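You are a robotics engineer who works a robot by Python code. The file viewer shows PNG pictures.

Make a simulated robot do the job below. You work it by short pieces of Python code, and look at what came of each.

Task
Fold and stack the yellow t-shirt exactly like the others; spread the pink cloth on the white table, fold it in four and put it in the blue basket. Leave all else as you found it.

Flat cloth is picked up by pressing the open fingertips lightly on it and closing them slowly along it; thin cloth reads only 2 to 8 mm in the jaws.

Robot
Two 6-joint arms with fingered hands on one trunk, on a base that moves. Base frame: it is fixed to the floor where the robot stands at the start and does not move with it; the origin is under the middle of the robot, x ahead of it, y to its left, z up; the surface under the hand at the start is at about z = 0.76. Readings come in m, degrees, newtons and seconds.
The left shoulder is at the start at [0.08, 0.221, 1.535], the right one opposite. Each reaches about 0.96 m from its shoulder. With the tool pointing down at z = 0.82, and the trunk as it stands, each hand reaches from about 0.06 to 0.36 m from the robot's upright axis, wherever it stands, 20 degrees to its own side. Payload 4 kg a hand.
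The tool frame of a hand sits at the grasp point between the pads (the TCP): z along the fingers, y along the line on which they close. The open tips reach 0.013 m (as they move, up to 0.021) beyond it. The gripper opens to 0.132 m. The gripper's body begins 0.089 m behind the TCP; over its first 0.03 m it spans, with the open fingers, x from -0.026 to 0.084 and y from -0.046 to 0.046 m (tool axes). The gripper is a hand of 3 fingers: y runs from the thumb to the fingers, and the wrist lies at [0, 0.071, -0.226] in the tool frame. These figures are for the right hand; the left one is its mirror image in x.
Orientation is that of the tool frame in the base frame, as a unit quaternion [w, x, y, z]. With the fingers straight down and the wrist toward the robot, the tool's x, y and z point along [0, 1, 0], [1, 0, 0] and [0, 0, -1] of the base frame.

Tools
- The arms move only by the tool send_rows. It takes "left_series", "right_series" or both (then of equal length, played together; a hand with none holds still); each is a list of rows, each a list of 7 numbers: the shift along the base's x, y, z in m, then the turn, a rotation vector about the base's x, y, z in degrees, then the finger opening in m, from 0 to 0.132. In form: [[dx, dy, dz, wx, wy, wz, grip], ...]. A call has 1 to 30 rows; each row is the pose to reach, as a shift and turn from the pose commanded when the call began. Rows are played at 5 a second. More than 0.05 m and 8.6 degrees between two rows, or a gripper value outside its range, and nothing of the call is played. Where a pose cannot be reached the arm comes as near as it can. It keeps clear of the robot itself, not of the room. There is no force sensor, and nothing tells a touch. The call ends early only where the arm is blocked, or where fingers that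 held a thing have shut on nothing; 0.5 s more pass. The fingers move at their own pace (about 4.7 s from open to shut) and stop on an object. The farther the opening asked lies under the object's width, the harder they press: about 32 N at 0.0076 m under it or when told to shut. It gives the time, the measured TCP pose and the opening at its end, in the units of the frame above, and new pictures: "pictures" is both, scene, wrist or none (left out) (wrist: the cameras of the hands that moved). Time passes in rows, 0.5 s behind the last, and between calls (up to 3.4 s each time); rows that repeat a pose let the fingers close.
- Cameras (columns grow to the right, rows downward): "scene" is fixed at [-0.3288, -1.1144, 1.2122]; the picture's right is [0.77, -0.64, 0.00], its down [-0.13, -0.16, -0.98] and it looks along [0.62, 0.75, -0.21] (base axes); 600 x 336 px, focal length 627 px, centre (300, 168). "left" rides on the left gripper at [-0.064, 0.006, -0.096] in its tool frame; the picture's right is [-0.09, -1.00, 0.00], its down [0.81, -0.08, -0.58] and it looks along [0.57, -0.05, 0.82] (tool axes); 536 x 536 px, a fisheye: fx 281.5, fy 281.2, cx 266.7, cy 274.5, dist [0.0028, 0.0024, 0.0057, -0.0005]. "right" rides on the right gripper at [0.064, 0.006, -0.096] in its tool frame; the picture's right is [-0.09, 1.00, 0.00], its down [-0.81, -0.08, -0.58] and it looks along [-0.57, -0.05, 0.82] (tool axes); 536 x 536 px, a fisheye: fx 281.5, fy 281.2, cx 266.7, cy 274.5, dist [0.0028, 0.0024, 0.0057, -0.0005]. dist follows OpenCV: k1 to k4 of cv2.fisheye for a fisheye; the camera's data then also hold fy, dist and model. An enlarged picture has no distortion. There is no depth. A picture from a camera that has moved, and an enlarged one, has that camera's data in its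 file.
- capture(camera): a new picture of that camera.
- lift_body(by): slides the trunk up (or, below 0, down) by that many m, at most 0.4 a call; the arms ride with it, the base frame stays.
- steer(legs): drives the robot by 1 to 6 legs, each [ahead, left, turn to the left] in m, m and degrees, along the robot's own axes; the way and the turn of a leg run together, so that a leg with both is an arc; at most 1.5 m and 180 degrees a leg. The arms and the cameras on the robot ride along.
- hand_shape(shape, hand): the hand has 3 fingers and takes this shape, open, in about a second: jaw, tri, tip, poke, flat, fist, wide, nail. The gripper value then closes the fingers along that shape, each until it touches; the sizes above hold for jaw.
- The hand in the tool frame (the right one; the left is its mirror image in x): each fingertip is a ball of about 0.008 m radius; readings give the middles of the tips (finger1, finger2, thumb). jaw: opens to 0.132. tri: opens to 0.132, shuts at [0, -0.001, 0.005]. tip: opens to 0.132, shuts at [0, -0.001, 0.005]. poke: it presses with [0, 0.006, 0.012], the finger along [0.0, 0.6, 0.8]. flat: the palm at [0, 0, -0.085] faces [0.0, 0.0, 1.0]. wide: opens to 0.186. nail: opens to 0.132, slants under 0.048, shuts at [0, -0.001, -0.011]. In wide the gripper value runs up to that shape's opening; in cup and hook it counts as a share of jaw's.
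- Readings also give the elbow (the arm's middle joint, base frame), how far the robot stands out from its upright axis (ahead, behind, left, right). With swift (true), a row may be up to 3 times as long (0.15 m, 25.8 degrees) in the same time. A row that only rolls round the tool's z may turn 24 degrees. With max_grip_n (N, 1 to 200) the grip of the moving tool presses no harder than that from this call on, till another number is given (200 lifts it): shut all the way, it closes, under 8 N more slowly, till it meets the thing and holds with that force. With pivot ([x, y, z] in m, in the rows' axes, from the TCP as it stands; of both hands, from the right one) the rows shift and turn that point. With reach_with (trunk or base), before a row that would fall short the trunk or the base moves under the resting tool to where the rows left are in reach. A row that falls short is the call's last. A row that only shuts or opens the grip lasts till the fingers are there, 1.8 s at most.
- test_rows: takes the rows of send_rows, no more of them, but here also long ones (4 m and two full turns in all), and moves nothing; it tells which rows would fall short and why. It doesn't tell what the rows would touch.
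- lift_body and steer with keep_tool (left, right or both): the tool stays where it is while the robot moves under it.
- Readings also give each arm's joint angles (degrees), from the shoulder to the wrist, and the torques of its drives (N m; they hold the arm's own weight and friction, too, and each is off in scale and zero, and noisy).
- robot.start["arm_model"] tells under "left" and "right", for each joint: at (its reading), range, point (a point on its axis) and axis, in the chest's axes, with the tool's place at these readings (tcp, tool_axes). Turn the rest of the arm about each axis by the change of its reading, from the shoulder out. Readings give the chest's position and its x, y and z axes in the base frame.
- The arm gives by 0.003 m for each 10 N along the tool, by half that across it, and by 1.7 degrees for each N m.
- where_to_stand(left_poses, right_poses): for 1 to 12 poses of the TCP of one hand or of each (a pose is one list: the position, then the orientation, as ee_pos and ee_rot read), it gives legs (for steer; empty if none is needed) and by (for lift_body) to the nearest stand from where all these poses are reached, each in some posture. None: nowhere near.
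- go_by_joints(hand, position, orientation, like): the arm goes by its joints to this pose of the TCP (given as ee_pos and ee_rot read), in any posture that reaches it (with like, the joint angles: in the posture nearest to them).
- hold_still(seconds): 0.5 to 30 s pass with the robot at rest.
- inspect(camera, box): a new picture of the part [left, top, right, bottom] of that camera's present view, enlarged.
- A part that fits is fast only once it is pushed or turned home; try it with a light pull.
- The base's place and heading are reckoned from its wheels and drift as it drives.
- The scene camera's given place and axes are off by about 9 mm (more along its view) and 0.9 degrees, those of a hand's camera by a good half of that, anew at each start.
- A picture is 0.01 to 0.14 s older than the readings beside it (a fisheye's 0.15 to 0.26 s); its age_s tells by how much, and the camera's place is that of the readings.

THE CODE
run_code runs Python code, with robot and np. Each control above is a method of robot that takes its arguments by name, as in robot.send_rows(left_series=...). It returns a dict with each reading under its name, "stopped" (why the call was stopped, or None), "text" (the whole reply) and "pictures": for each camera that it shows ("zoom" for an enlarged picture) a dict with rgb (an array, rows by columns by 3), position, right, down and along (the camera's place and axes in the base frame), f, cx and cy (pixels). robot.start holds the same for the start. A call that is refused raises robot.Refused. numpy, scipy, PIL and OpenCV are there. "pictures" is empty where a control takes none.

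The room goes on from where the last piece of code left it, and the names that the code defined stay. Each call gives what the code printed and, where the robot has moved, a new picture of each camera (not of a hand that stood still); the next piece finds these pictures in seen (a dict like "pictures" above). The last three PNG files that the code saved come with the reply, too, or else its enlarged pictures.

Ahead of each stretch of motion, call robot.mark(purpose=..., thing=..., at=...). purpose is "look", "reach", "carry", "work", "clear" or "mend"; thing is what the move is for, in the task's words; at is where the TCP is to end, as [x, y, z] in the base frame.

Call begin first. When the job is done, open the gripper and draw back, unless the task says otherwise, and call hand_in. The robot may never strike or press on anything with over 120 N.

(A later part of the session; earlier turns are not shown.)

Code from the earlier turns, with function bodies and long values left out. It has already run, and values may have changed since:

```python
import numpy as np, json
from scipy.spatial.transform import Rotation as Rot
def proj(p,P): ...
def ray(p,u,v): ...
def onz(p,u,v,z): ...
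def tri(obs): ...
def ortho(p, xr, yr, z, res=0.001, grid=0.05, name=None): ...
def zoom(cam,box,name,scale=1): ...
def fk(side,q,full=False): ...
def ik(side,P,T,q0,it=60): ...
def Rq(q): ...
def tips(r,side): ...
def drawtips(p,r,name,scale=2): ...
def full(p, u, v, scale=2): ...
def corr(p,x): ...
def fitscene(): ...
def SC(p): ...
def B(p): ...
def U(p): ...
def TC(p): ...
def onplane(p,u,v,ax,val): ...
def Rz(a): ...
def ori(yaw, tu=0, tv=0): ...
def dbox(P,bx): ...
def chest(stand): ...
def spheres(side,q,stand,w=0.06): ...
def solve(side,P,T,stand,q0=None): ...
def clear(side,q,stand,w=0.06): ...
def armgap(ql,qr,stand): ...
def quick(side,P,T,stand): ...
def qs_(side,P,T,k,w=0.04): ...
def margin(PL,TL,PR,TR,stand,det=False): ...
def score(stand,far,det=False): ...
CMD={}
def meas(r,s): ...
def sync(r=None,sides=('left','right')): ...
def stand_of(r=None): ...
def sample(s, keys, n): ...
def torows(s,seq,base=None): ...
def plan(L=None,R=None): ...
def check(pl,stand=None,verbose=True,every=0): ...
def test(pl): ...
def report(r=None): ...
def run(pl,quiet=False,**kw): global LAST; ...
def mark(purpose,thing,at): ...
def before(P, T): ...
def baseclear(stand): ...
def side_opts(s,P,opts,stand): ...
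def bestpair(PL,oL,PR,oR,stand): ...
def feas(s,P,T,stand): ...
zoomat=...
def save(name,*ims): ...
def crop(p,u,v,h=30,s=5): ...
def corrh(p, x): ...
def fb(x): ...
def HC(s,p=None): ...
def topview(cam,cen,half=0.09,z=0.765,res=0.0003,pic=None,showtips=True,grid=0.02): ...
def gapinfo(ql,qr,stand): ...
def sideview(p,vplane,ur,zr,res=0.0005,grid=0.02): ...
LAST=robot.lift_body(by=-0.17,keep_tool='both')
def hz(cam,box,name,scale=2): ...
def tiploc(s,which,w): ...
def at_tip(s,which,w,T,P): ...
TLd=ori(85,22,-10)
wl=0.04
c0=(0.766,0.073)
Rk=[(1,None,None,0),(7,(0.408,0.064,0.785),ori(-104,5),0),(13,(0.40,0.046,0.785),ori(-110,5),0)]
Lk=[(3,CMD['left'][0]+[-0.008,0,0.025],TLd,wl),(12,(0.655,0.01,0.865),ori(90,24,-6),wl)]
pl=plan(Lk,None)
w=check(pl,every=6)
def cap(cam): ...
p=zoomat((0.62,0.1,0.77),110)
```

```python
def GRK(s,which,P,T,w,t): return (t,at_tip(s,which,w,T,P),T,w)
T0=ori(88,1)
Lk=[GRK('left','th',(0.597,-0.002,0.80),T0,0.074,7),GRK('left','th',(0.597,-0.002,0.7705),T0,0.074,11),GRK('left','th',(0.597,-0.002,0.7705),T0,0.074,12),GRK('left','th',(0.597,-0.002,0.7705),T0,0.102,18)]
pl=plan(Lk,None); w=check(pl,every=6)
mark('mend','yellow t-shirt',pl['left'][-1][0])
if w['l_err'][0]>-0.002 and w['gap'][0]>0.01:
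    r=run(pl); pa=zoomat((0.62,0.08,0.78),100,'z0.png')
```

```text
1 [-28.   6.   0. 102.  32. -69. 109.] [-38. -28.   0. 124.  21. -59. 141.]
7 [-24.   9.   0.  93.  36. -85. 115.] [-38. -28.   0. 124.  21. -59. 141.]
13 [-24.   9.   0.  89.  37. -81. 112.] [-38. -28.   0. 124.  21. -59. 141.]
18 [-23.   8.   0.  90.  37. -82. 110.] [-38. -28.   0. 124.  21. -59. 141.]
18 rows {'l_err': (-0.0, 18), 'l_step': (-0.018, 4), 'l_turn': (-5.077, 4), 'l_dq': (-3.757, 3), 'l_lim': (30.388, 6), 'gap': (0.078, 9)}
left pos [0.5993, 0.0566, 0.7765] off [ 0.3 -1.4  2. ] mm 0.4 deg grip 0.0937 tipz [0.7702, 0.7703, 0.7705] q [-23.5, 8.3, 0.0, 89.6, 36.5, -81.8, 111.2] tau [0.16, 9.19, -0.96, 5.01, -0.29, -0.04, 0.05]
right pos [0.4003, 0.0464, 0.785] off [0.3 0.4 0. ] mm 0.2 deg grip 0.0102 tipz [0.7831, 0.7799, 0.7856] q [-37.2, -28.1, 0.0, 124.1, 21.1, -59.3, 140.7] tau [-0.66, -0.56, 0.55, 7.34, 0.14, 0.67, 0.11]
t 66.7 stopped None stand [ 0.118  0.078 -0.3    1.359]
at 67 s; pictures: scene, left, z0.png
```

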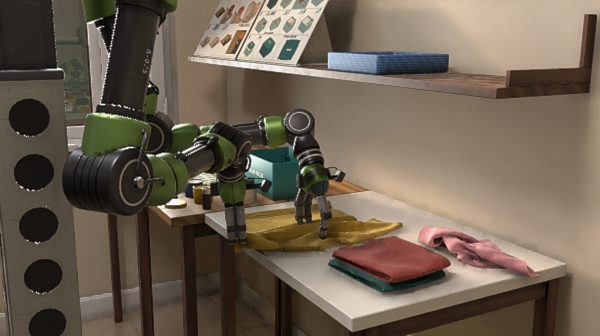

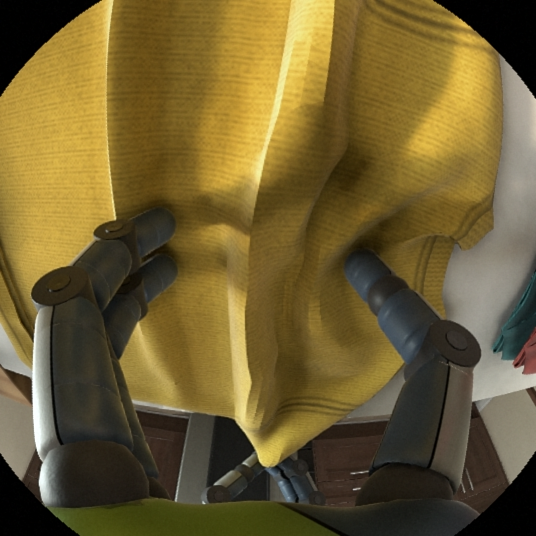

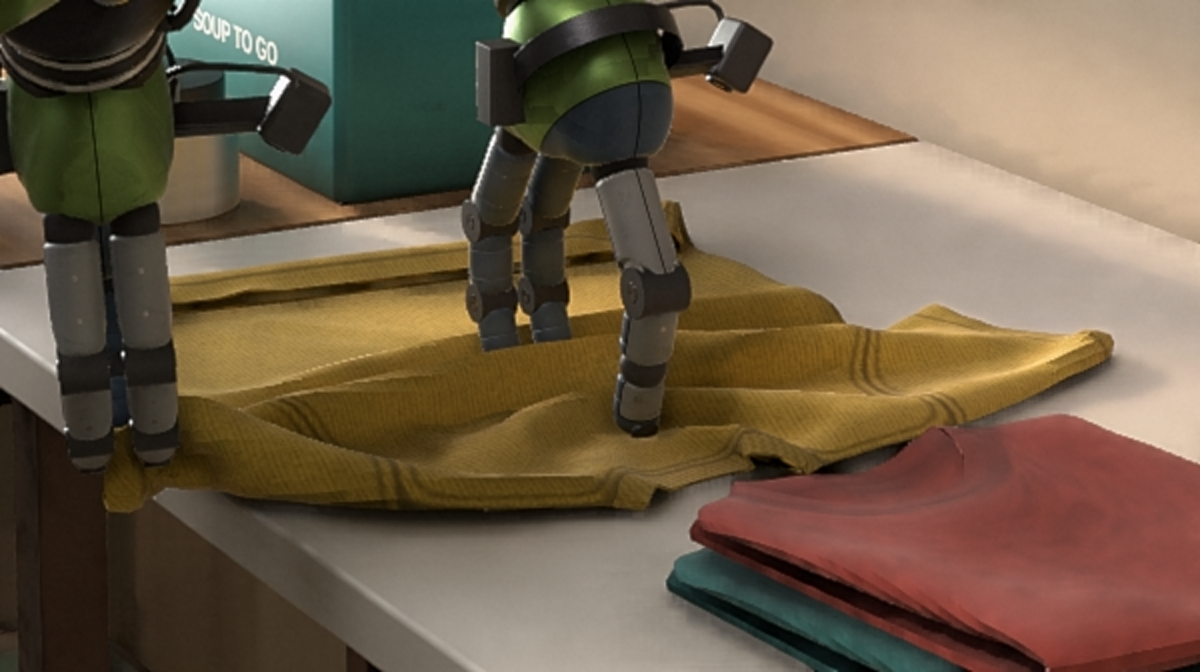

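```python
def Ry_tool(a): return Rot.from_euler('y',a,degrees=True).as_matrix()
def Rx_tool(a): return Rot.from_euler('x',a,degrees=True).as_matrix()
def level(s,T,w):   # roll so that the thumb and the lower finger are level
    for _ in range(4):
        zf=min((T@tiploc(s,k,w))[2] for k in('f1','f2')); zt=(T@tiploc(s,'th',w))[2]
        T=T@Rx_tool(np.degrees((zf-zt)/(w+0.017)))
    return T
st0=stand_of()
for yaw in(150,160,170,180):
  for lean in(15,30):
    T=level('left',ori(yaw)@Ry_tool(-lean),0.132); o=[]
    for v in(0.19,0.31):
        q,e=solve('left',(0.60,v,0.785),T,st0,[0,0,0,100,10,-60,150]); o.append((q.round(0).tolist(),round(float(e),3)))
    print(yaw,lean,T[:,2].round(2),[(T@tiploc('left',k,0.132)).round(3).tolist() for k in('f1','f2','th')],o)
```

```text
150 15 [ 0.1   0.24 -0.97] [[-0.058, 0.048, 0.0], [-0.07, 0.028, -0.006], [0.066, -0.036, -0.006]] [([-22.0, -6.0, 0.0, 106.0, -7.0, -60.0, 168.0], 0.0), ([-1.0, -10.0, 0.0, 110.0, 8.0, -60.0, 144.0], 0.0)]
150 30 [ 0.2   0.46 -0.86] [[-0.059, 0.047, 0.005], [-0.069, 0.029, -0.007], [0.067, -0.034, -0.007]] [([-31.0, -6.0, 0.0, 102.0, -29.0, -59.0, 172.0], 0.03), ([-11.0, -13.0, 0.0, 109.0, -14.0, -52.0, 155.0], 0.0)]
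160 15 [ 0.06  0.25 -0.97] [[-0.065, 0.037, 0.0], [-0.073, 0.015, -0.006], [0.071, -0.024, -0.006]] [([-24.0, -5.0, 0.0, 105.0, -16.0, -62.0, 172.0], 0.05), ([-4.0, -9.0, 0.0, 109.0, -1.0, -59.0, 159.0], 0.0)]
160 30 [ 0.12  0.49 -0.86] [[-0.066, 0.036, 0.005], [-0.073, 0.016, -0.007], [0.072, -0.022, -0.007]] [([-32.0, -2.0, 0.0, 99.0, -35.0, -65.0, 172.0], 0.089), ([-14.0, -10.0, 0.0, 106.0, -24.0, -56.0, 170.0], 0.0)]
170 15 [ 0.02  0.26 -0.97] [[-0.071, 0.025, 0.0], [-0.075, 0.002, -0.006], [0.074, -0.011, -0.006]] [([-25.0, -2.0, 0.0, 102.0, -23.0, -67.0, 172.0], 0.115), ([-6.0, -8.0, 0.0, 108.0, -11.0, -61.0, 172.0], 0.004)]
170 30 [ 0.03  0.5  -0.86] [[-0.071, 0.024, 0.005], [-0.075, 0.003, -0.007], [0.074, -0.009, -0.007]] [([-33.0, 2.0, 0.0, 95.0, -39.0, -72.0, 172.0], 0.139), ([-15.0, -7.0, 0.0, 103.0, -31.0, -62.0, 172.0], 0.054)]
180 15 [-0.03  0.26 -0.97] [[-0.074, 0.012, 0.0], [-0.074, -0.011, -0.006], [0.075, 0.002, -0.006]] [([-26.0, 1.0, 0.0, 100.0, -29.0, -72.0, 172.0], 0.172), ([-8.0, -6.0, 0.0, 106.0, -19.0, -64.0, 172.0], 0.074)]
180 30 [-0.05  0.5  -0.86] [[-0.074, 0.011, 0.005], [-0.074, -0.01, -0.007], [0.075, 0.004, -0.007]] [([-33.0, 6.0, 0.0, 89.0, -43.0, -78.0, 172.0], 0.184), ([-17.0, -3.0, 0.0, 100.0, -37.0, -68.0, 172.0], 0.109)]
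at 67 s; pictures: none, as the robot has not moved
```

```python
Trk=level('left',ori(148)@Ry_tool(-14),0.132)
Lk=[(3,CMD['left'][0]+[0,0.003,0.03],None,0.102),(14,(0.60,0.165,0.84),Trk,0.132)]
Rk=[(4,None,None,0),(14,(0.385,0.052,0.782),ori(-112,3),0)]
pl=plan(Lk,Rk); w=check(pl,every=6)
mark('mend','yellow t-shirt',(0.60,0.165,0.84))
if w['l_err'][0]>-0.002 and w['r_err'][0]>-0.002 and w['gap'][0]>0.01 and w['l_turn'][0]>-8.5:
    r=run(pl); pa=zoomat((0.62,0.13,0.78),90,'z0.png')
    save('o1.png',topview('left',(0.62,0.14),half=(0.25,0.25),res=0.0006,grid=0.05,z=0.767,pic=cap('left')))
```

```text
1 [-23.   8.   0.  91.  37. -83. 111.] [-38. -28.   0. 124.  21. -59. 141.]
7 [-22.   3.   0. 104.  27. -80. 128.] [-39. -28.   0. 124.  20. -59. 143.]
13 [-24.  -4.   0. 113.  -5. -69. 166.] [-41. -29.   0. 124.  18. -58. 147.]
14 [-24.  -4.   0. 113.  -7. -69. 168.] [-41. -29.   0. 124.  18. -58. 148.]
14 rows {'l_err': (-0.0, 14), 'l_step': (-0.014, 9), 'l_turn': (-8.36, 9), 'l_dq': (-7.519, 10), 'l_lim': (4.147, 14), 'r_err': (-0.0, 14), 'r_step': (-0.002, 11), 'r_turn': (-0.419, 9), 'r_dq': (-0.936, 10), 'r_lim': (23.197, 9), 'gap': (0.082, 1)}
left pos [0.6003, 0.1641, 0.8394] off [ 0.3 -0.9 -0.6] mm 0.5 deg grip 0.1297 tipz [0.8404, 0.8341, 0.8332] q [-25.1, -3.1, 0.0, 112.6, -7.4, -69.8, 168.6] tau [-0.24, 8.93, -0.97, 7.14, -0.47, 0.49, 0.03]
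right pos [0.3851, 0.0523, 0.7819] off [ 0.1  0.3 -0.1] mm 0.1 deg grip 0.0102 tipz [0.7796, 0.7773, 0.7825] q [-40.6, -28.9, 0.0, 124.2, 18.6, -58.0, 146.9] tau [-1.29, -0.15, 0.65, 7.32, 0.04, 0.65, 0.19]
t 70.3 stopped None stand [ 0.118  0.078 -0.3    1.359]
at 70 s; pictures: scene, right, left, z0.png, o1.png
```

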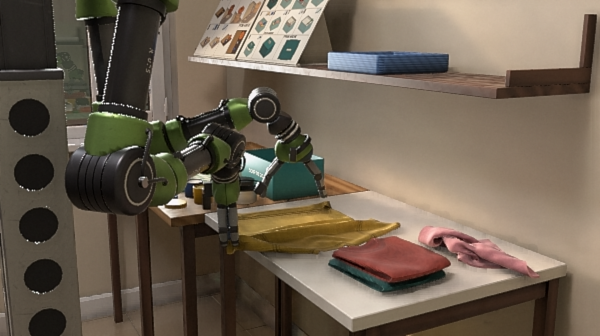

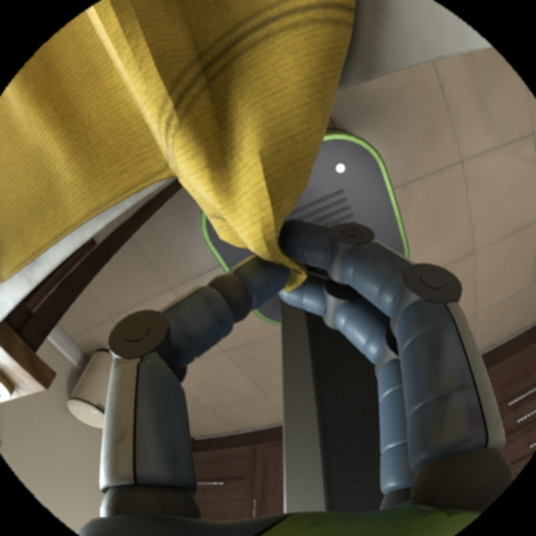

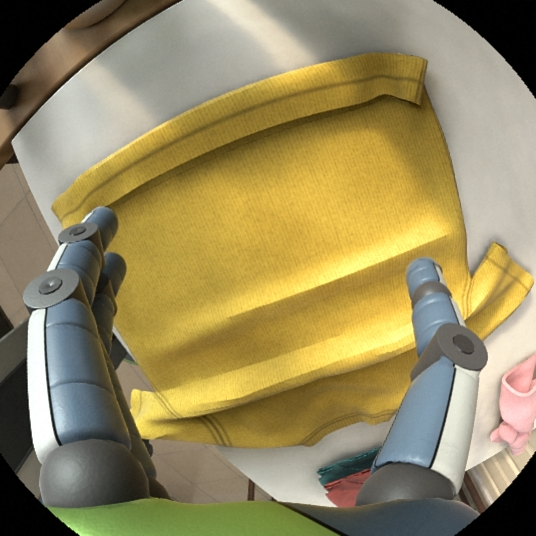

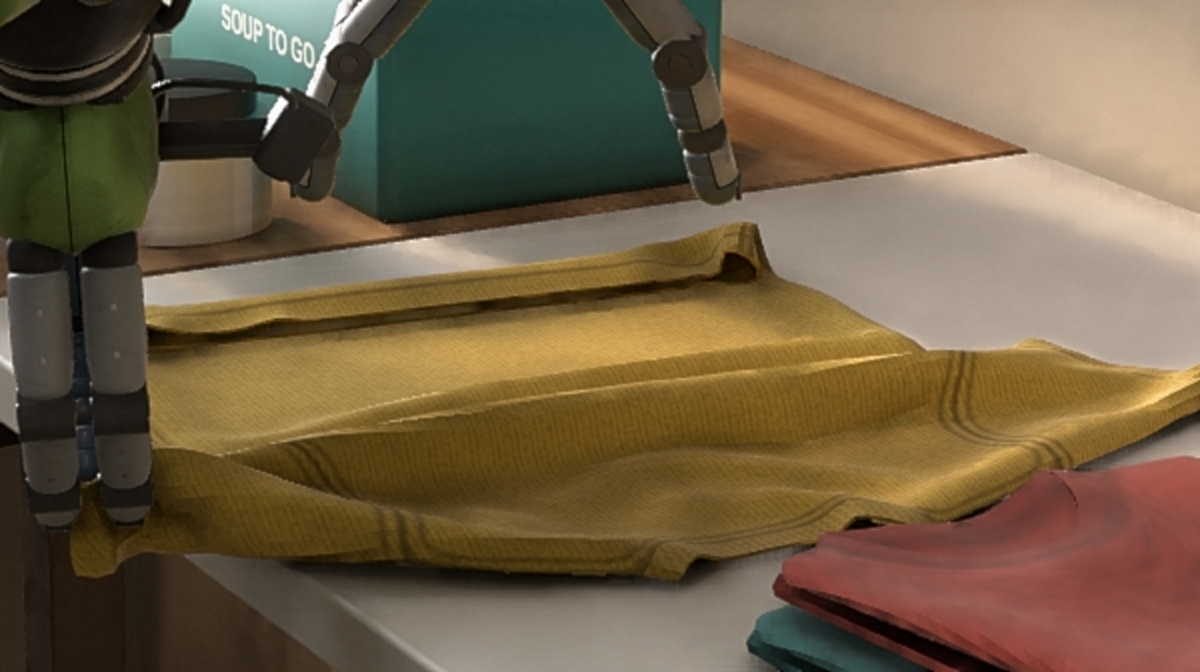

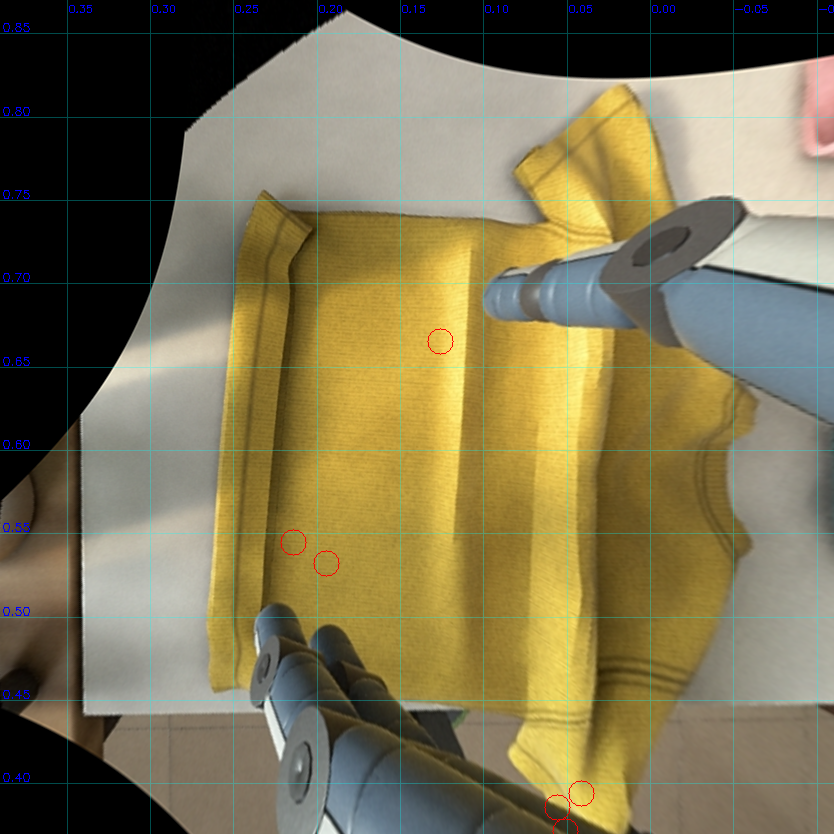

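```python
zs=0.7745+0.0048
Lk=[(6,(0.60,0.178,zs+0.002),ori(155),0.132),(8,(0.60,0.19,zs),ori(156),0.132),(20,(0.60,0.305,zs),ori(163),0.132)]
pl=plan(Lk,None); w=check(pl,every=6)
mark('mend','yellow t-shirt',(0.60,0.305,zs))
if w['l_err'][0]>-0.002 and w['gap'][0]>0.01 and w['l_turn'][0]>-8.5 and w['l_box'][0]>0.005:
    r=run(pl); pa=zoomat((0.62,0.17,0.78),90,'z0.png')
```

```text
1 [-24.  -4.   0. 113.  -6. -69. 168.] [-41. -29.   0. 124.  18. -58. 148.]
7 [-14.  -5.   0. 105.   8. -61. 169.] [-41. -29.   0. 124.  18. -58. 148.]
13 [ -5.  -7.   0. 107.  11. -62. 162.] [-41. -29.   0. 124.  18. -58. 148.]
19 [  5.  -7.   0. 107.  15. -63. 156.] [-41. -29.   0. 124.  18. -58. 148.]
20 [  5.  -7.   0. 107.  15. -63. 156.] [-41. -29.   0. 124.  18. -58. 148.]
20 rows {'l_err': (-0.0, 20), 'l_step': (-0.014, 4), 'l_turn': (-3.721, 4), 'l_dq': (-3.425, 4), 'l_lim': (3.196, 4), 'l_box': (0.007, 18), 'l_jar': (0.016, 19), 'gap': (0.119, 1)}
left pos [0.5994, 0.3042, 0.7786] off [-0.6 -0.8 -0.7] mm 0.6 deg grip 0.1297 tipz [0.7745, 0.774, 0.7743] q [3.8, -7.0, 0.0, 107.2, 14.2, -62.9, 157.3] tau [0.16, 7.84, -0.83, 7.81, -0.22, 0.42, 0.02]
right pos [0.3851, 0.0528, 0.7819] off [ 0.1  0.8 -0.1] mm 0.2 deg grip 0.0102 tipz [0.7796, 0.7772, 0.7825] q [-40.6, -28.9, 0.0, 124.2, 18.6, -57.9, 146.9] tau [-0.75, -0.72, 0.61, 7.63, 0.1, 0.57, 0.14]
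t 74.7 stopped None stand [ 0.118  0.078 -0.3    1.359]
at 75 s; pictures: scene, left, z0.png
```

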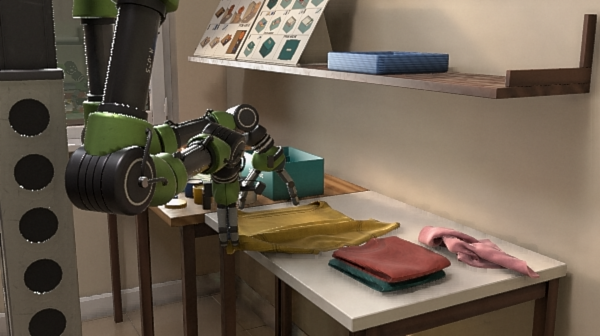

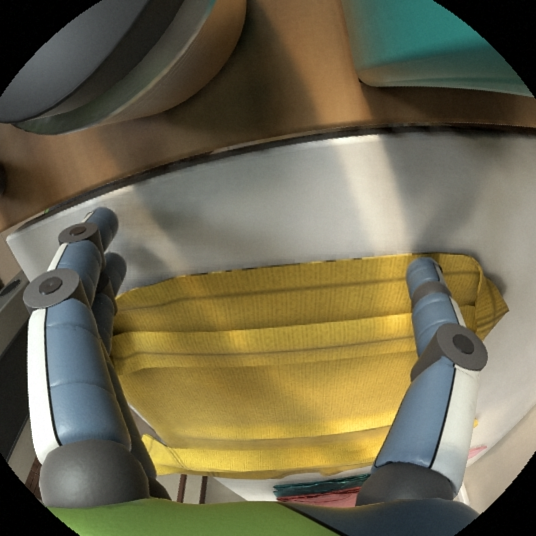

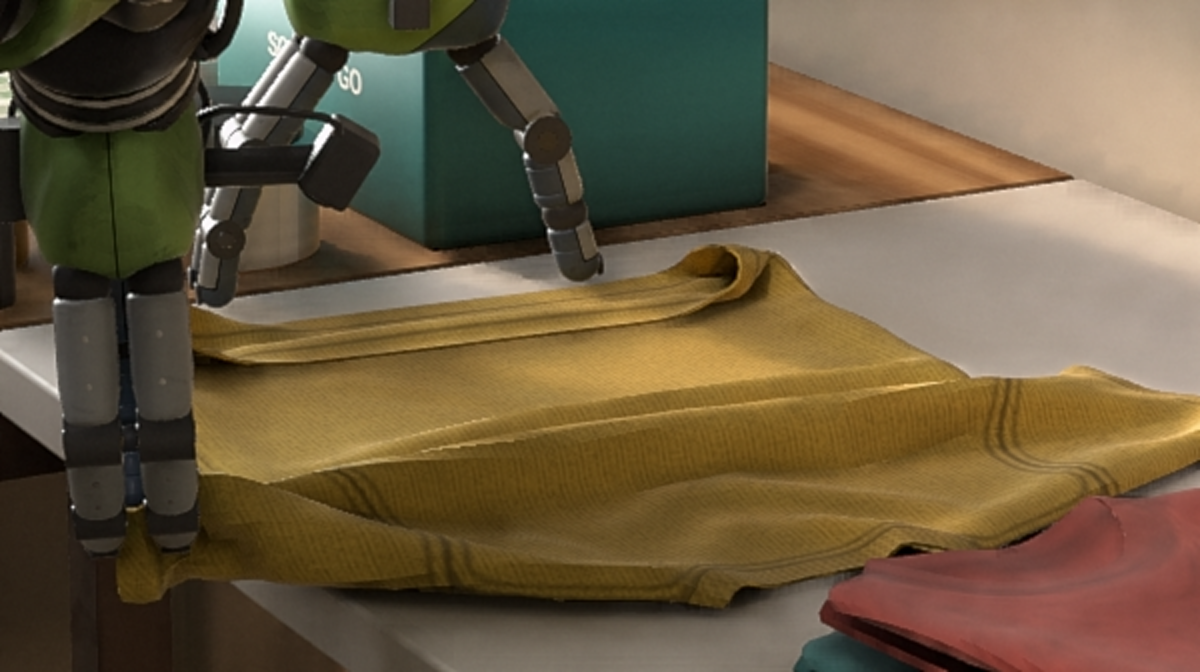

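```python
save('o1.png',topview('left',(0.60,0.22),half=(0.2,0.16),res=0.0005,grid=0.02,z=0.767))
st0=stand_of()
for s,P,yaws,leans in(('right',(0.597,-0.035,0.78),(-150,-160,-170),(0,-10,-20)),('left',(0.60,0.22,0.78),(160,168,175),(0,7,14))):
  for yaw in yaws:
    for lean in leans:
        T=level(s,ori(yaw)@Ry_tool(lean),0.12); q,e=solve(s,P,T,st0,LAST[s+'_joint angles']); print(s,yaw,lean,T[:,2].round(2),q.round(0),round(float(e),3))
```

```text
right -150 0 [-0.01 -0.   -1.  ] [-13.  -5.   0. 105.  13. -63. 160.] 0.0
right -150 -10 [-0.11  0.14 -0.98] [ -7.  -3.   0. 102.  24. -68. 157.] 0.0
right -150 -20 [-0.2   0.28 -0.94] [ -2.   1.   0.  97.  34. -72. 155.] 0.0
right -160 0 [-0.01 -0.   -1.  ] [-15.  -5.   0. 106.   4. -61. 172.] 0.008
right -160 -10 [-0.08  0.16 -0.98] [ -8.  -4.   0. 104.  17. -64. 169.] 0.0
right -160 -20 [-0.15  0.31 -0.94] [ -3.  -2.   0. 100.  29. -67. 165.] 0.0
right -170 0 [-0.01 -0.   -1.  ] [-17.  -5.   0. 105.  -4. -61. 172.] 0.082
right -170 -10 [-0.05  0.17 -0.98] [-10.  -5.   0. 105.   9. -61. 172.] 0.053
right -170 -20 [-0.1   0.33 -0.94] [ -4.  -4.   0. 103.  22. -62. 172.] 0.024
left 160 0 [-0.01  0.   -1.  ] [ -9.  -6.   0. 106.   8. -61. 168.] 0.0
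left 160 7 [-0.06 -0.11 -0.99] [ -5.  -5.   0. 105.  17. -64. 165.] 0.0
left 160 14 [-0.11 -0.22 -0.97] [ -0.  -3.   0. 103.  25. -67. 162.] 0.0
left 168 0 [-0.01  0.   -1.  ] [-11.  -6.   0. 107.   1. -61. 172.] 0.037
left 168 7 [-0.04 -0.12 -0.99] [ -6.  -6.   0. 106.  10. -62. 172.] 0.016
left 168 14 [-0.08 -0.23 -0.97] [ -1.  -5.   0. 104.  19. -64. 172.] 0.0
left 175 0 [-0.01  0.   -1.  ] [-12.  -6.   0. 106.  -5. -61. 172.] 0.088
left 175 7 [-0.03 -0.12 -0.99] [ -7.  -6.   0. 106.   4. -61. 172.] 0.067
left 175 14 [-0.05 -0.24 -0.97] [ -3.  -6.   0. 105.  14. -61. 172.] 0.046
at 75 s; pictures: o1.png
```

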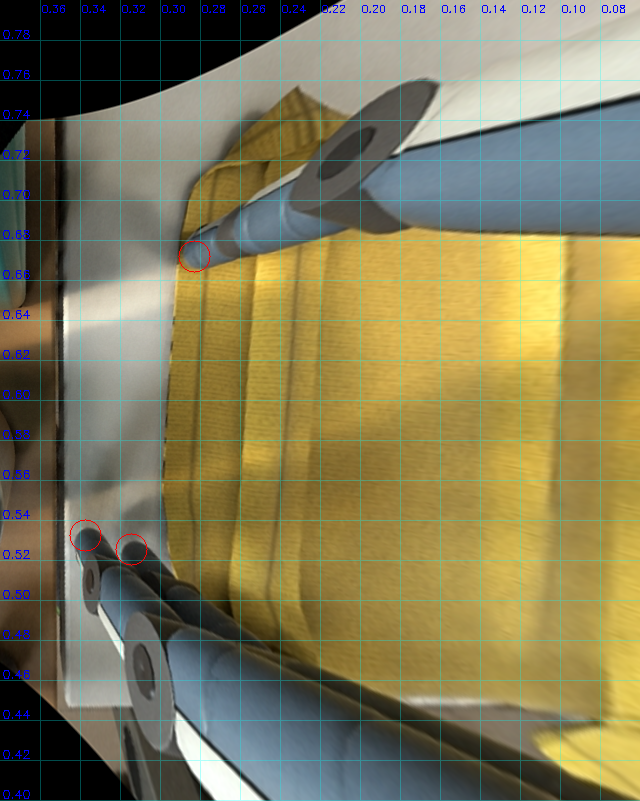

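```python
JAR=[(0.53,0.64),(0.383,0.49),(0.76,0.835)]
Tan=level('right',ori(-160)@Ry_tool(-10),0.10)
zoff=(Tan@tiploc('right','th',0.10))[2]
PA=np.array([0.588,-0.012,0.7708-zoff])
P0=CMD['right'][0]
Rk=[(4,P0,None,0.024),(8,P0+[0.005,-0.004,0.04],ori(-116,5),0.045),(17,PA+[-0.01,0,0.04],Tan,0.095),(19,PA+[0,0,0.018],Tan,0.10),(23,PA,Tan,0.10)]
zs=0.7725+0.0048
Lk=[(7,None,None,0.132),(10,(0.598,0.295,0.805),None,0.132),(18,(0.592,0.216,0.80),ori(160),0.132),(23,(0.592,0.214,zs),ori(160),0.132)]
pl=plan(Lk,Rk); w=check(pl,every=6)
mark('mend','yellow t-shirt',PA)
if min(w['l_err'][0],w['r_err'][0])>-0.002 and w['gap'][0]>0.005 and w['r_turn'][0]>-8.5:
    r=run(pl); pa=zoomat((0.58,0.1,0.78),105,'z0.png')
```

```text
1 [  5.  -7.   0. 107.  15. -63. 156.] [-41. -29.   0. 124.  18. -58. 148.]
7 [  5.  -7.   0. 107.  15. -63. 156.] [-42. -29.   0. 130.  14. -61. 152.]
13 [ -2.  -8.   0. 112.  11. -66. 163.] [-22. -18.   0. 123.  15. -66. 165.]
19 [-10.  -7.   0. 110.   7. -64. 169.] [-12.  -4.   0. 107.  14. -65. 172.]
23 [-10.  -8.   0. 107.   7. -60. 169.] [-12.  -5.   0. 104.  15. -62. 172.]
23 rows {'l_err': (-0.0, 23), 'l_step': (-0.014, 14), 'l_turn': (-0.551, 14), 'l_dq': (-2.255, 14), 'l_lim': (2.696, 19), 'l_box': (0.007, 1), 'l_jar': (0.022, 1), 'r_err': (-0.017, 17), 'r_step': (-0.03, 13), 'r_turn': (-7.292, 13), 'r_dq': (-5.201, 12), 'r_lim': (0.0, 15), 'gap': (0.151, 22)}
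at 75 s; pictures: none, as the robot has not moved
```

```python
Tan=level('right',ori(-155)@Ry_tool(-10),0.10)
zoff=(Tan@tiploc('right','th',0.10))[2]
PA=np.array([0.588,-0.015,0.7708-zoff])
print([(PA+Tan@tiploc('right',k,0.1)).round(3) for k in('f1','f2','th')])
Rk=[(4,P0,None,0.024),(8,P0+[0.005,-0.004,0.04],ori(-114,5),0.045),(17,PA+[-0.01,0,0.04],Rz(4)@Tan,0.095),(19,PA+[0,0,0.018],Tan,0.10),(23,PA,Tan,0.10)]
pl=plan(Lk,Rk); w=check(pl,every=6)
if min(w['l_err'][0],w['r_err'][0])>-0.002 and w['gap'][0]>0.005 and w['r_turn'][0]>-8.5:
    r=run(pl); pa=zoomat((0.58,0.1,0.78),105,'z0.png')
```

```text
[array([ 0.54 , -0.05 ,  0.771]), array([ 0.53 , -0.028,  0.775]), array([0.641, 0.011, 0.771])]
1 [  5.  -7.   0. 107.  15. -63. 156.] [-41. -29.   0. 124.  18. -58. 148.]
7 [  5.  -7.   0. 107.  15. -63. 156.] [-42. -29.   0. 130.  16. -61. 151.]
13 [ -2.  -8.   0. 112.  11. -66. 163.] [-19. -16.   0. 122.  22. -71. 153.]
19 [-10.  -7.   0. 110.   7. -64. 169.] [-11.  -4.   0. 106.  18. -67. 167.]
23 [-10.  -8.   0. 107.   7. -60. 169.] [-11.  -4.   0. 103.  19. -64. 166.]
23 rows {'l_err': (-0.0, 23), 'l_step': (-0.014, 14), 'l_turn': (-0.551, 14), 'l_dq': (-2.255, 14), 'l_lim': (2.696, 19), 'l_box': (0.007, 1), 'l_jar': (0.022, 1), 'r_err': (-0.0, 23), 'r_step': (-0.031, 13), 'r_turn': (-5.81, 13), 'r_dq': (-5.541, 11), 'r_lim': (4.645, 19), 'gap': (0.153, 22)}
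left pos [0.5921, 0.2132, 0.777] off [ 0.1 -0.8 -0.3] mm 0.6 deg grip 0.1297 tipz [0.7729, 0.7724, 0.7726] q [-11.1, -7.2, 0.0, 107.1, 5.9, -60.6, 170.6] tau [0.54, 6.66, -1.04, 7.33, -0.13, 0.6, -0.02]
right pos [0.5886, -0.0142, 0.7769] off [0.6 0.8 0.6] mm 0.3 deg grip 0.1013 tipz [0.7708, 0.7753, 0.7708] q [-10.4, -4.2, 0.0, 103.8, 18.7, -64.2, 165.8] tau [-0.75, 6.62, 0.54, 7.02, 0.05, 0.61, 0.1]
t 80.8 stopped None stand [ 0.118  0.078 -0.3    1.359]
at 81 s; pictures: scene, right, left, z0.png
```

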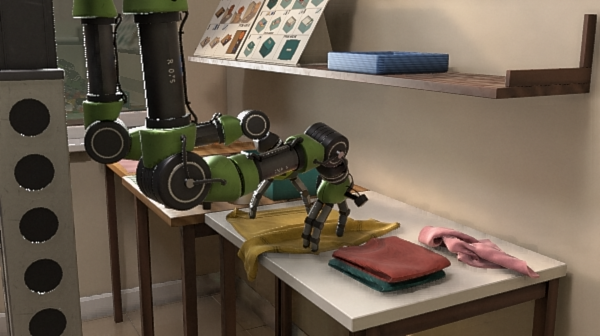

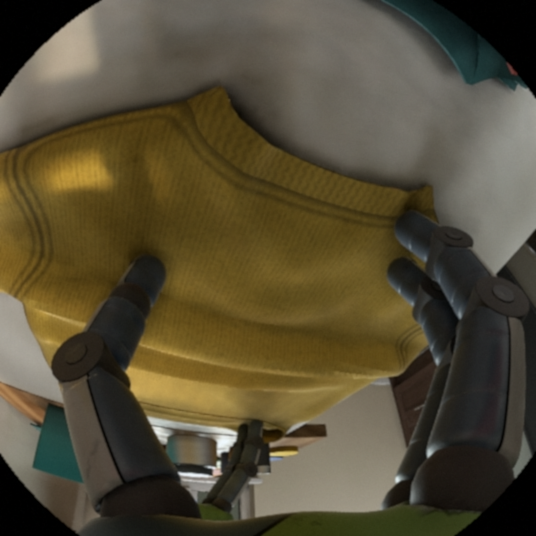

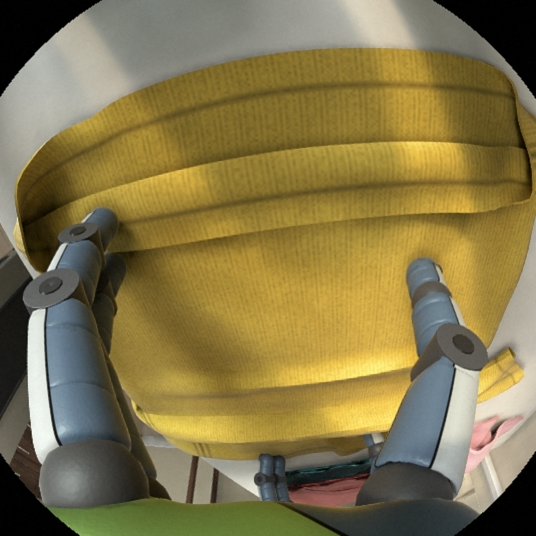

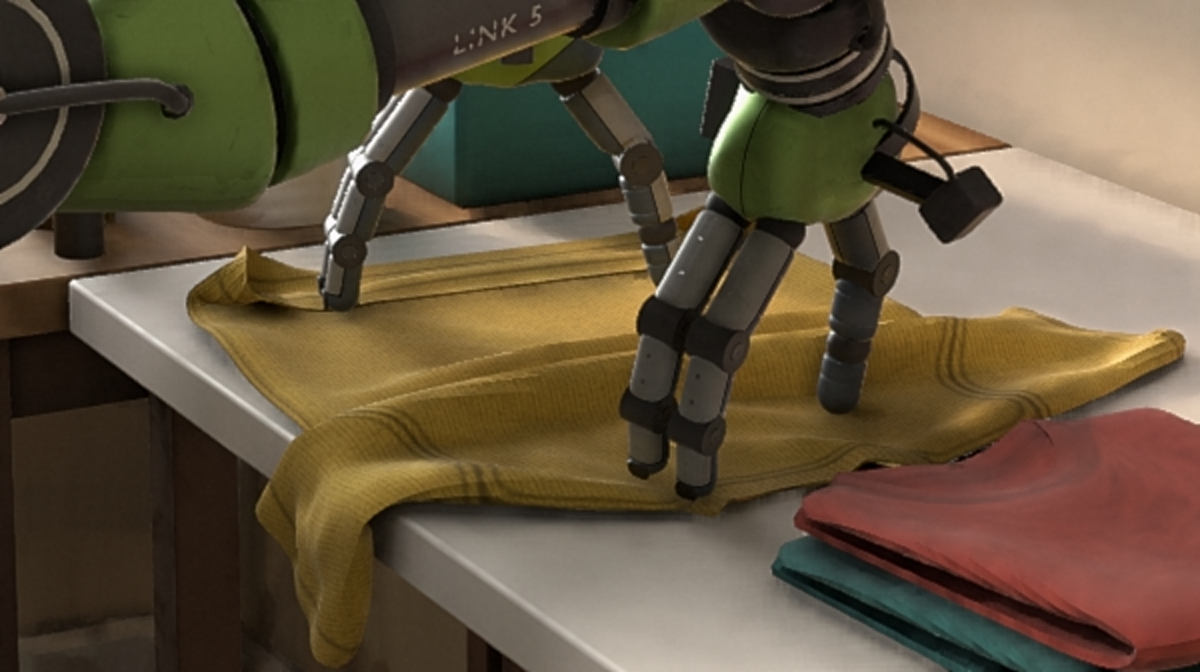

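```python
Rk=[(1,PA+[0,0,-0.001],None,0.10),(7,PA+[0.003,-0.022,-0.001],None,0.10)]
Lk=[(1,(0.592,0.214,zs-0.0015),None,0.132),(7,(0.592,0.24,zs-0.0015),ori(161),0.132)]
pl=plan(Lk,Rk); w=check(pl)
mark('mend','yellow t-shirt',(0.592,0.32,zs))
r=run(pl); pa=zoomat((0.58,0.1,0.78),105,'z0.png')
```

```text
7 rows {'l_err': (-0.0, 7), 'l_step': (-0.006, 5), 'l_turn': (-0.241, 4), 'l_dq': (-1.506, 1), 'l_lim': (2.906, 1), 'l_box': (0.046, 7), 'l_jar': (0.065, 7), 'r_err': (-0.0, 7), 'r_step': (-0.005, 5), 'r_turn': (-0.0, 1), 'r_dq': (-0.893, 4), 'r_lim': (5.745, 1), 'gap': (0.153, 1)}
left pos [0.5917, 0.2399, 0.7759] off [-0.3 -0.1  0.1] mm 0.4 deg grip 0.1297 tipz [0.7718, 0.7714, 0.7715] q [-6.7, -7.8, 0.0, 107.6, 8.8, -61.0, 166.3] tau [0.55, 6.17, -0.95, 7.6, -0.25, 0.49, -0.08]
right pos [0.5912, -0.0356, 0.7763] off [0.2 1.4 1. ] mm 0.2 deg grip 0.0997 tipz [0.7703, 0.7749, 0.771] q [-6.9, -4.3, 0.0, 103.7, 20.9, -65.3, 162.2] tau [-0.26, 6.53, 0.7, 6.34, -0.34, 0.3, 0.05]
t 82.6 stopped None stand [ 0.118  0.078 -0.3    1.359]
at 83 s; pictures: scene, right, left, z0.png
```

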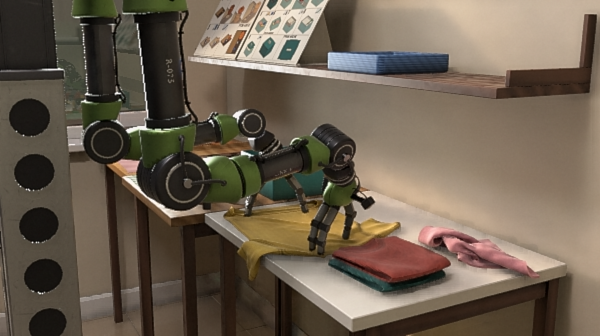

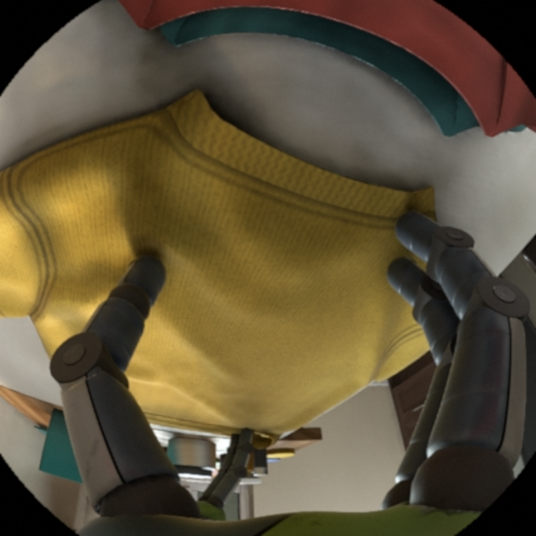

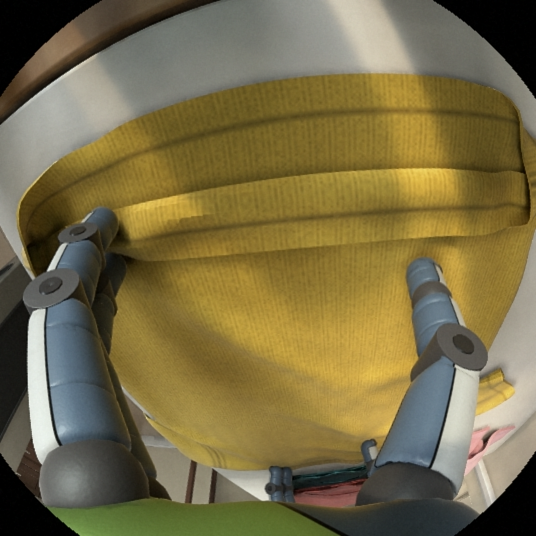

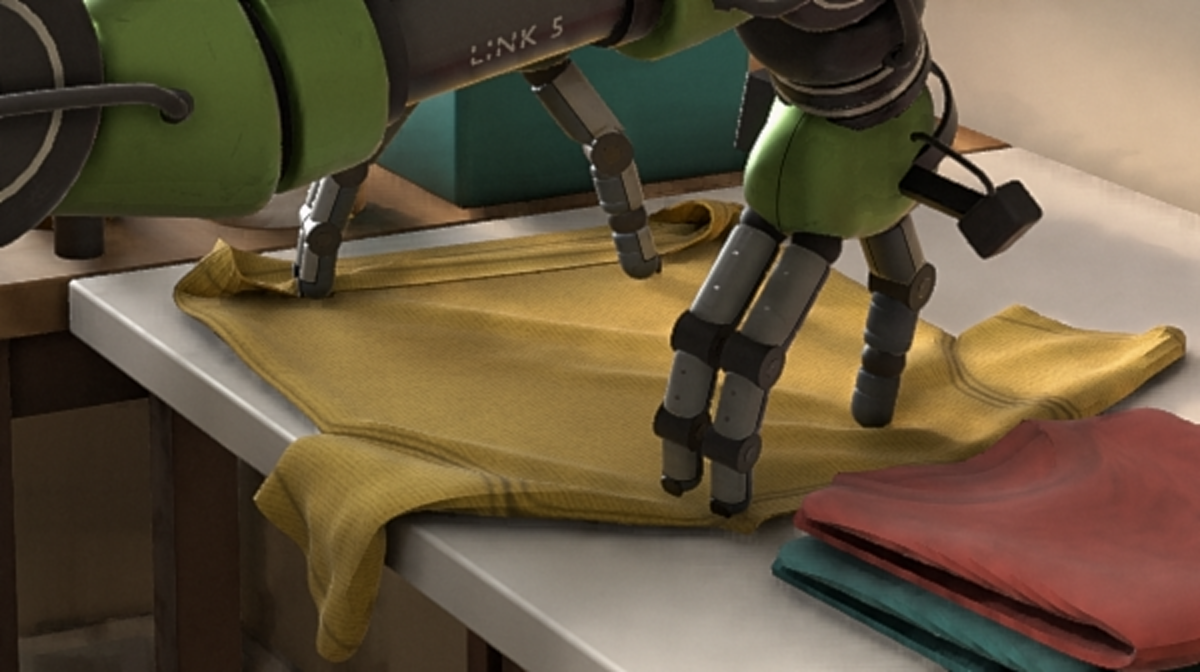

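```python
Lk=[(1,(0.592,0.243,zs-0.0008),None,0.132),(8,(0.592,0.278,zs-0.0008),ori(165),0.132)]
pl=plan(Lk,None); w=check(pl)
r=run(pl); pa=zoomat((0.58,0.15,0.78),95,'z0.png')
```

```text
8 rows {'l_err': (-0.0, 8), 'l_step': (-0.007, 4), 'l_turn': (-0.851, 5), 'l_dq': (-1.443, 1), 'l_lim': (7.143, 1), 'l_box': (0.023, 7), 'l_jar': (0.033, 8), 'gap': (0.204, 1)}
left pos [0.5918, 0.2776, 0.776] off [-0.2 -0.4 -0.5] mm 0.4 deg grip 0.1294 tipz [0.7718, 0.7714, 0.7717] q [-0.9, -8.4, 0.0, 108.1, 10.2, -61.1, 164.3] tau [0.49, 7.18, -1.01, 7.38, -0.2, 0.52, 0.04]
right pos [0.5912, -0.0358, 0.7762] off [0.2 1.2 0.9] mm 0.2 deg grip 0.0997 tipz [0.7702, 0.7747, 0.7709] q [-6.9, -4.3, 0.0, 103.7, 20.8, -65.3, 162.2] tau [-0.46, 6.07, 0.71, 6.66, -0.1, 0.46, 0.08]
t 85.0 stopped None stand [ 0.118  0.078 -0.3    1.359]
at 85 s; pictures: scene, left, z0.png
```

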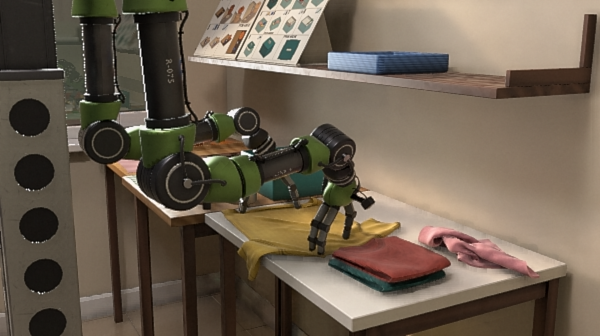

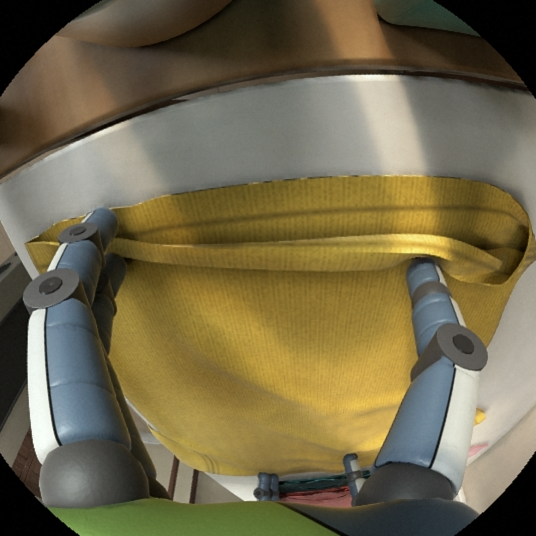

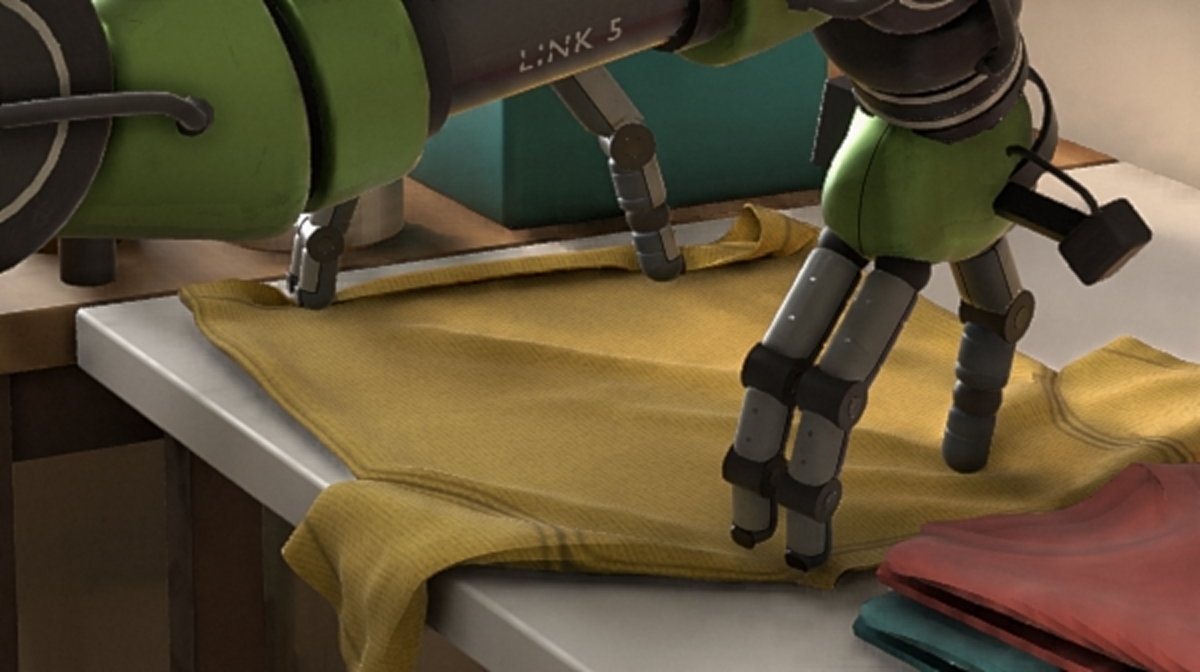

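```python
Lk=[(8,(0.592,0.325,zs-0.0008),ori(172),0.132),(12,(0.592,0.318,0.805),ori(170),0.125)]
pl=plan(Lk,None); w=check(pl)
if w['l_box'][0]>0.008 and w['l_err'][0]>-0.002:
    r=run(pl); pa=zoomat((0.58,0.2,0.78),85,'z0.png')
    save('o1.png',topview('left',(0.60,0.22),half=(0.2,0.16),res=0.0005,grid=0.02,z=0.767,pic=cap('left')))
```

```text
12 rows {'l_err': (-0.0, 12), 'l_step': (-0.01, 11), 'l_turn': (-1.285, 5), 'l_dq': (-1.694, 11), 'l_lim': (8.441, 8), 'l_box': (0.02, 8), 'l_jar': (0.018, 5), 'gap': (0.241, 1)}
left pos [0.5914, 0.3174, 0.8045] off [-0.6 -0.6 -0.5] mm 0.5 deg grip 0.1261 tipz [0.7989, 0.7996, 0.7989] q [4.8, -8.1, 0.0, 112.6, 9.8, -65.8, 164.5] tau [0.75, 7.43, -0.82, 7.34, -0.09, 0.51, -0.04]
right pos [0.5914, -0.036, 0.7769] off [0.4 1.  1.6] mm 0.2 deg grip 0.0851 tipz [0.7707, 0.7744, 0.7704] q [-6.9, -4.3, 0.0, 103.8, 20.8, -65.4, 162.2] tau [-1.18, 6.28, 0.57, 5.82, -0.14, 0.41, 0.11]
t 88.1 stopped None stand [ 0.118  0.078 -0.3    1.359]
at 88 s; pictures: scene, right, left, z0.png, o1.png
```

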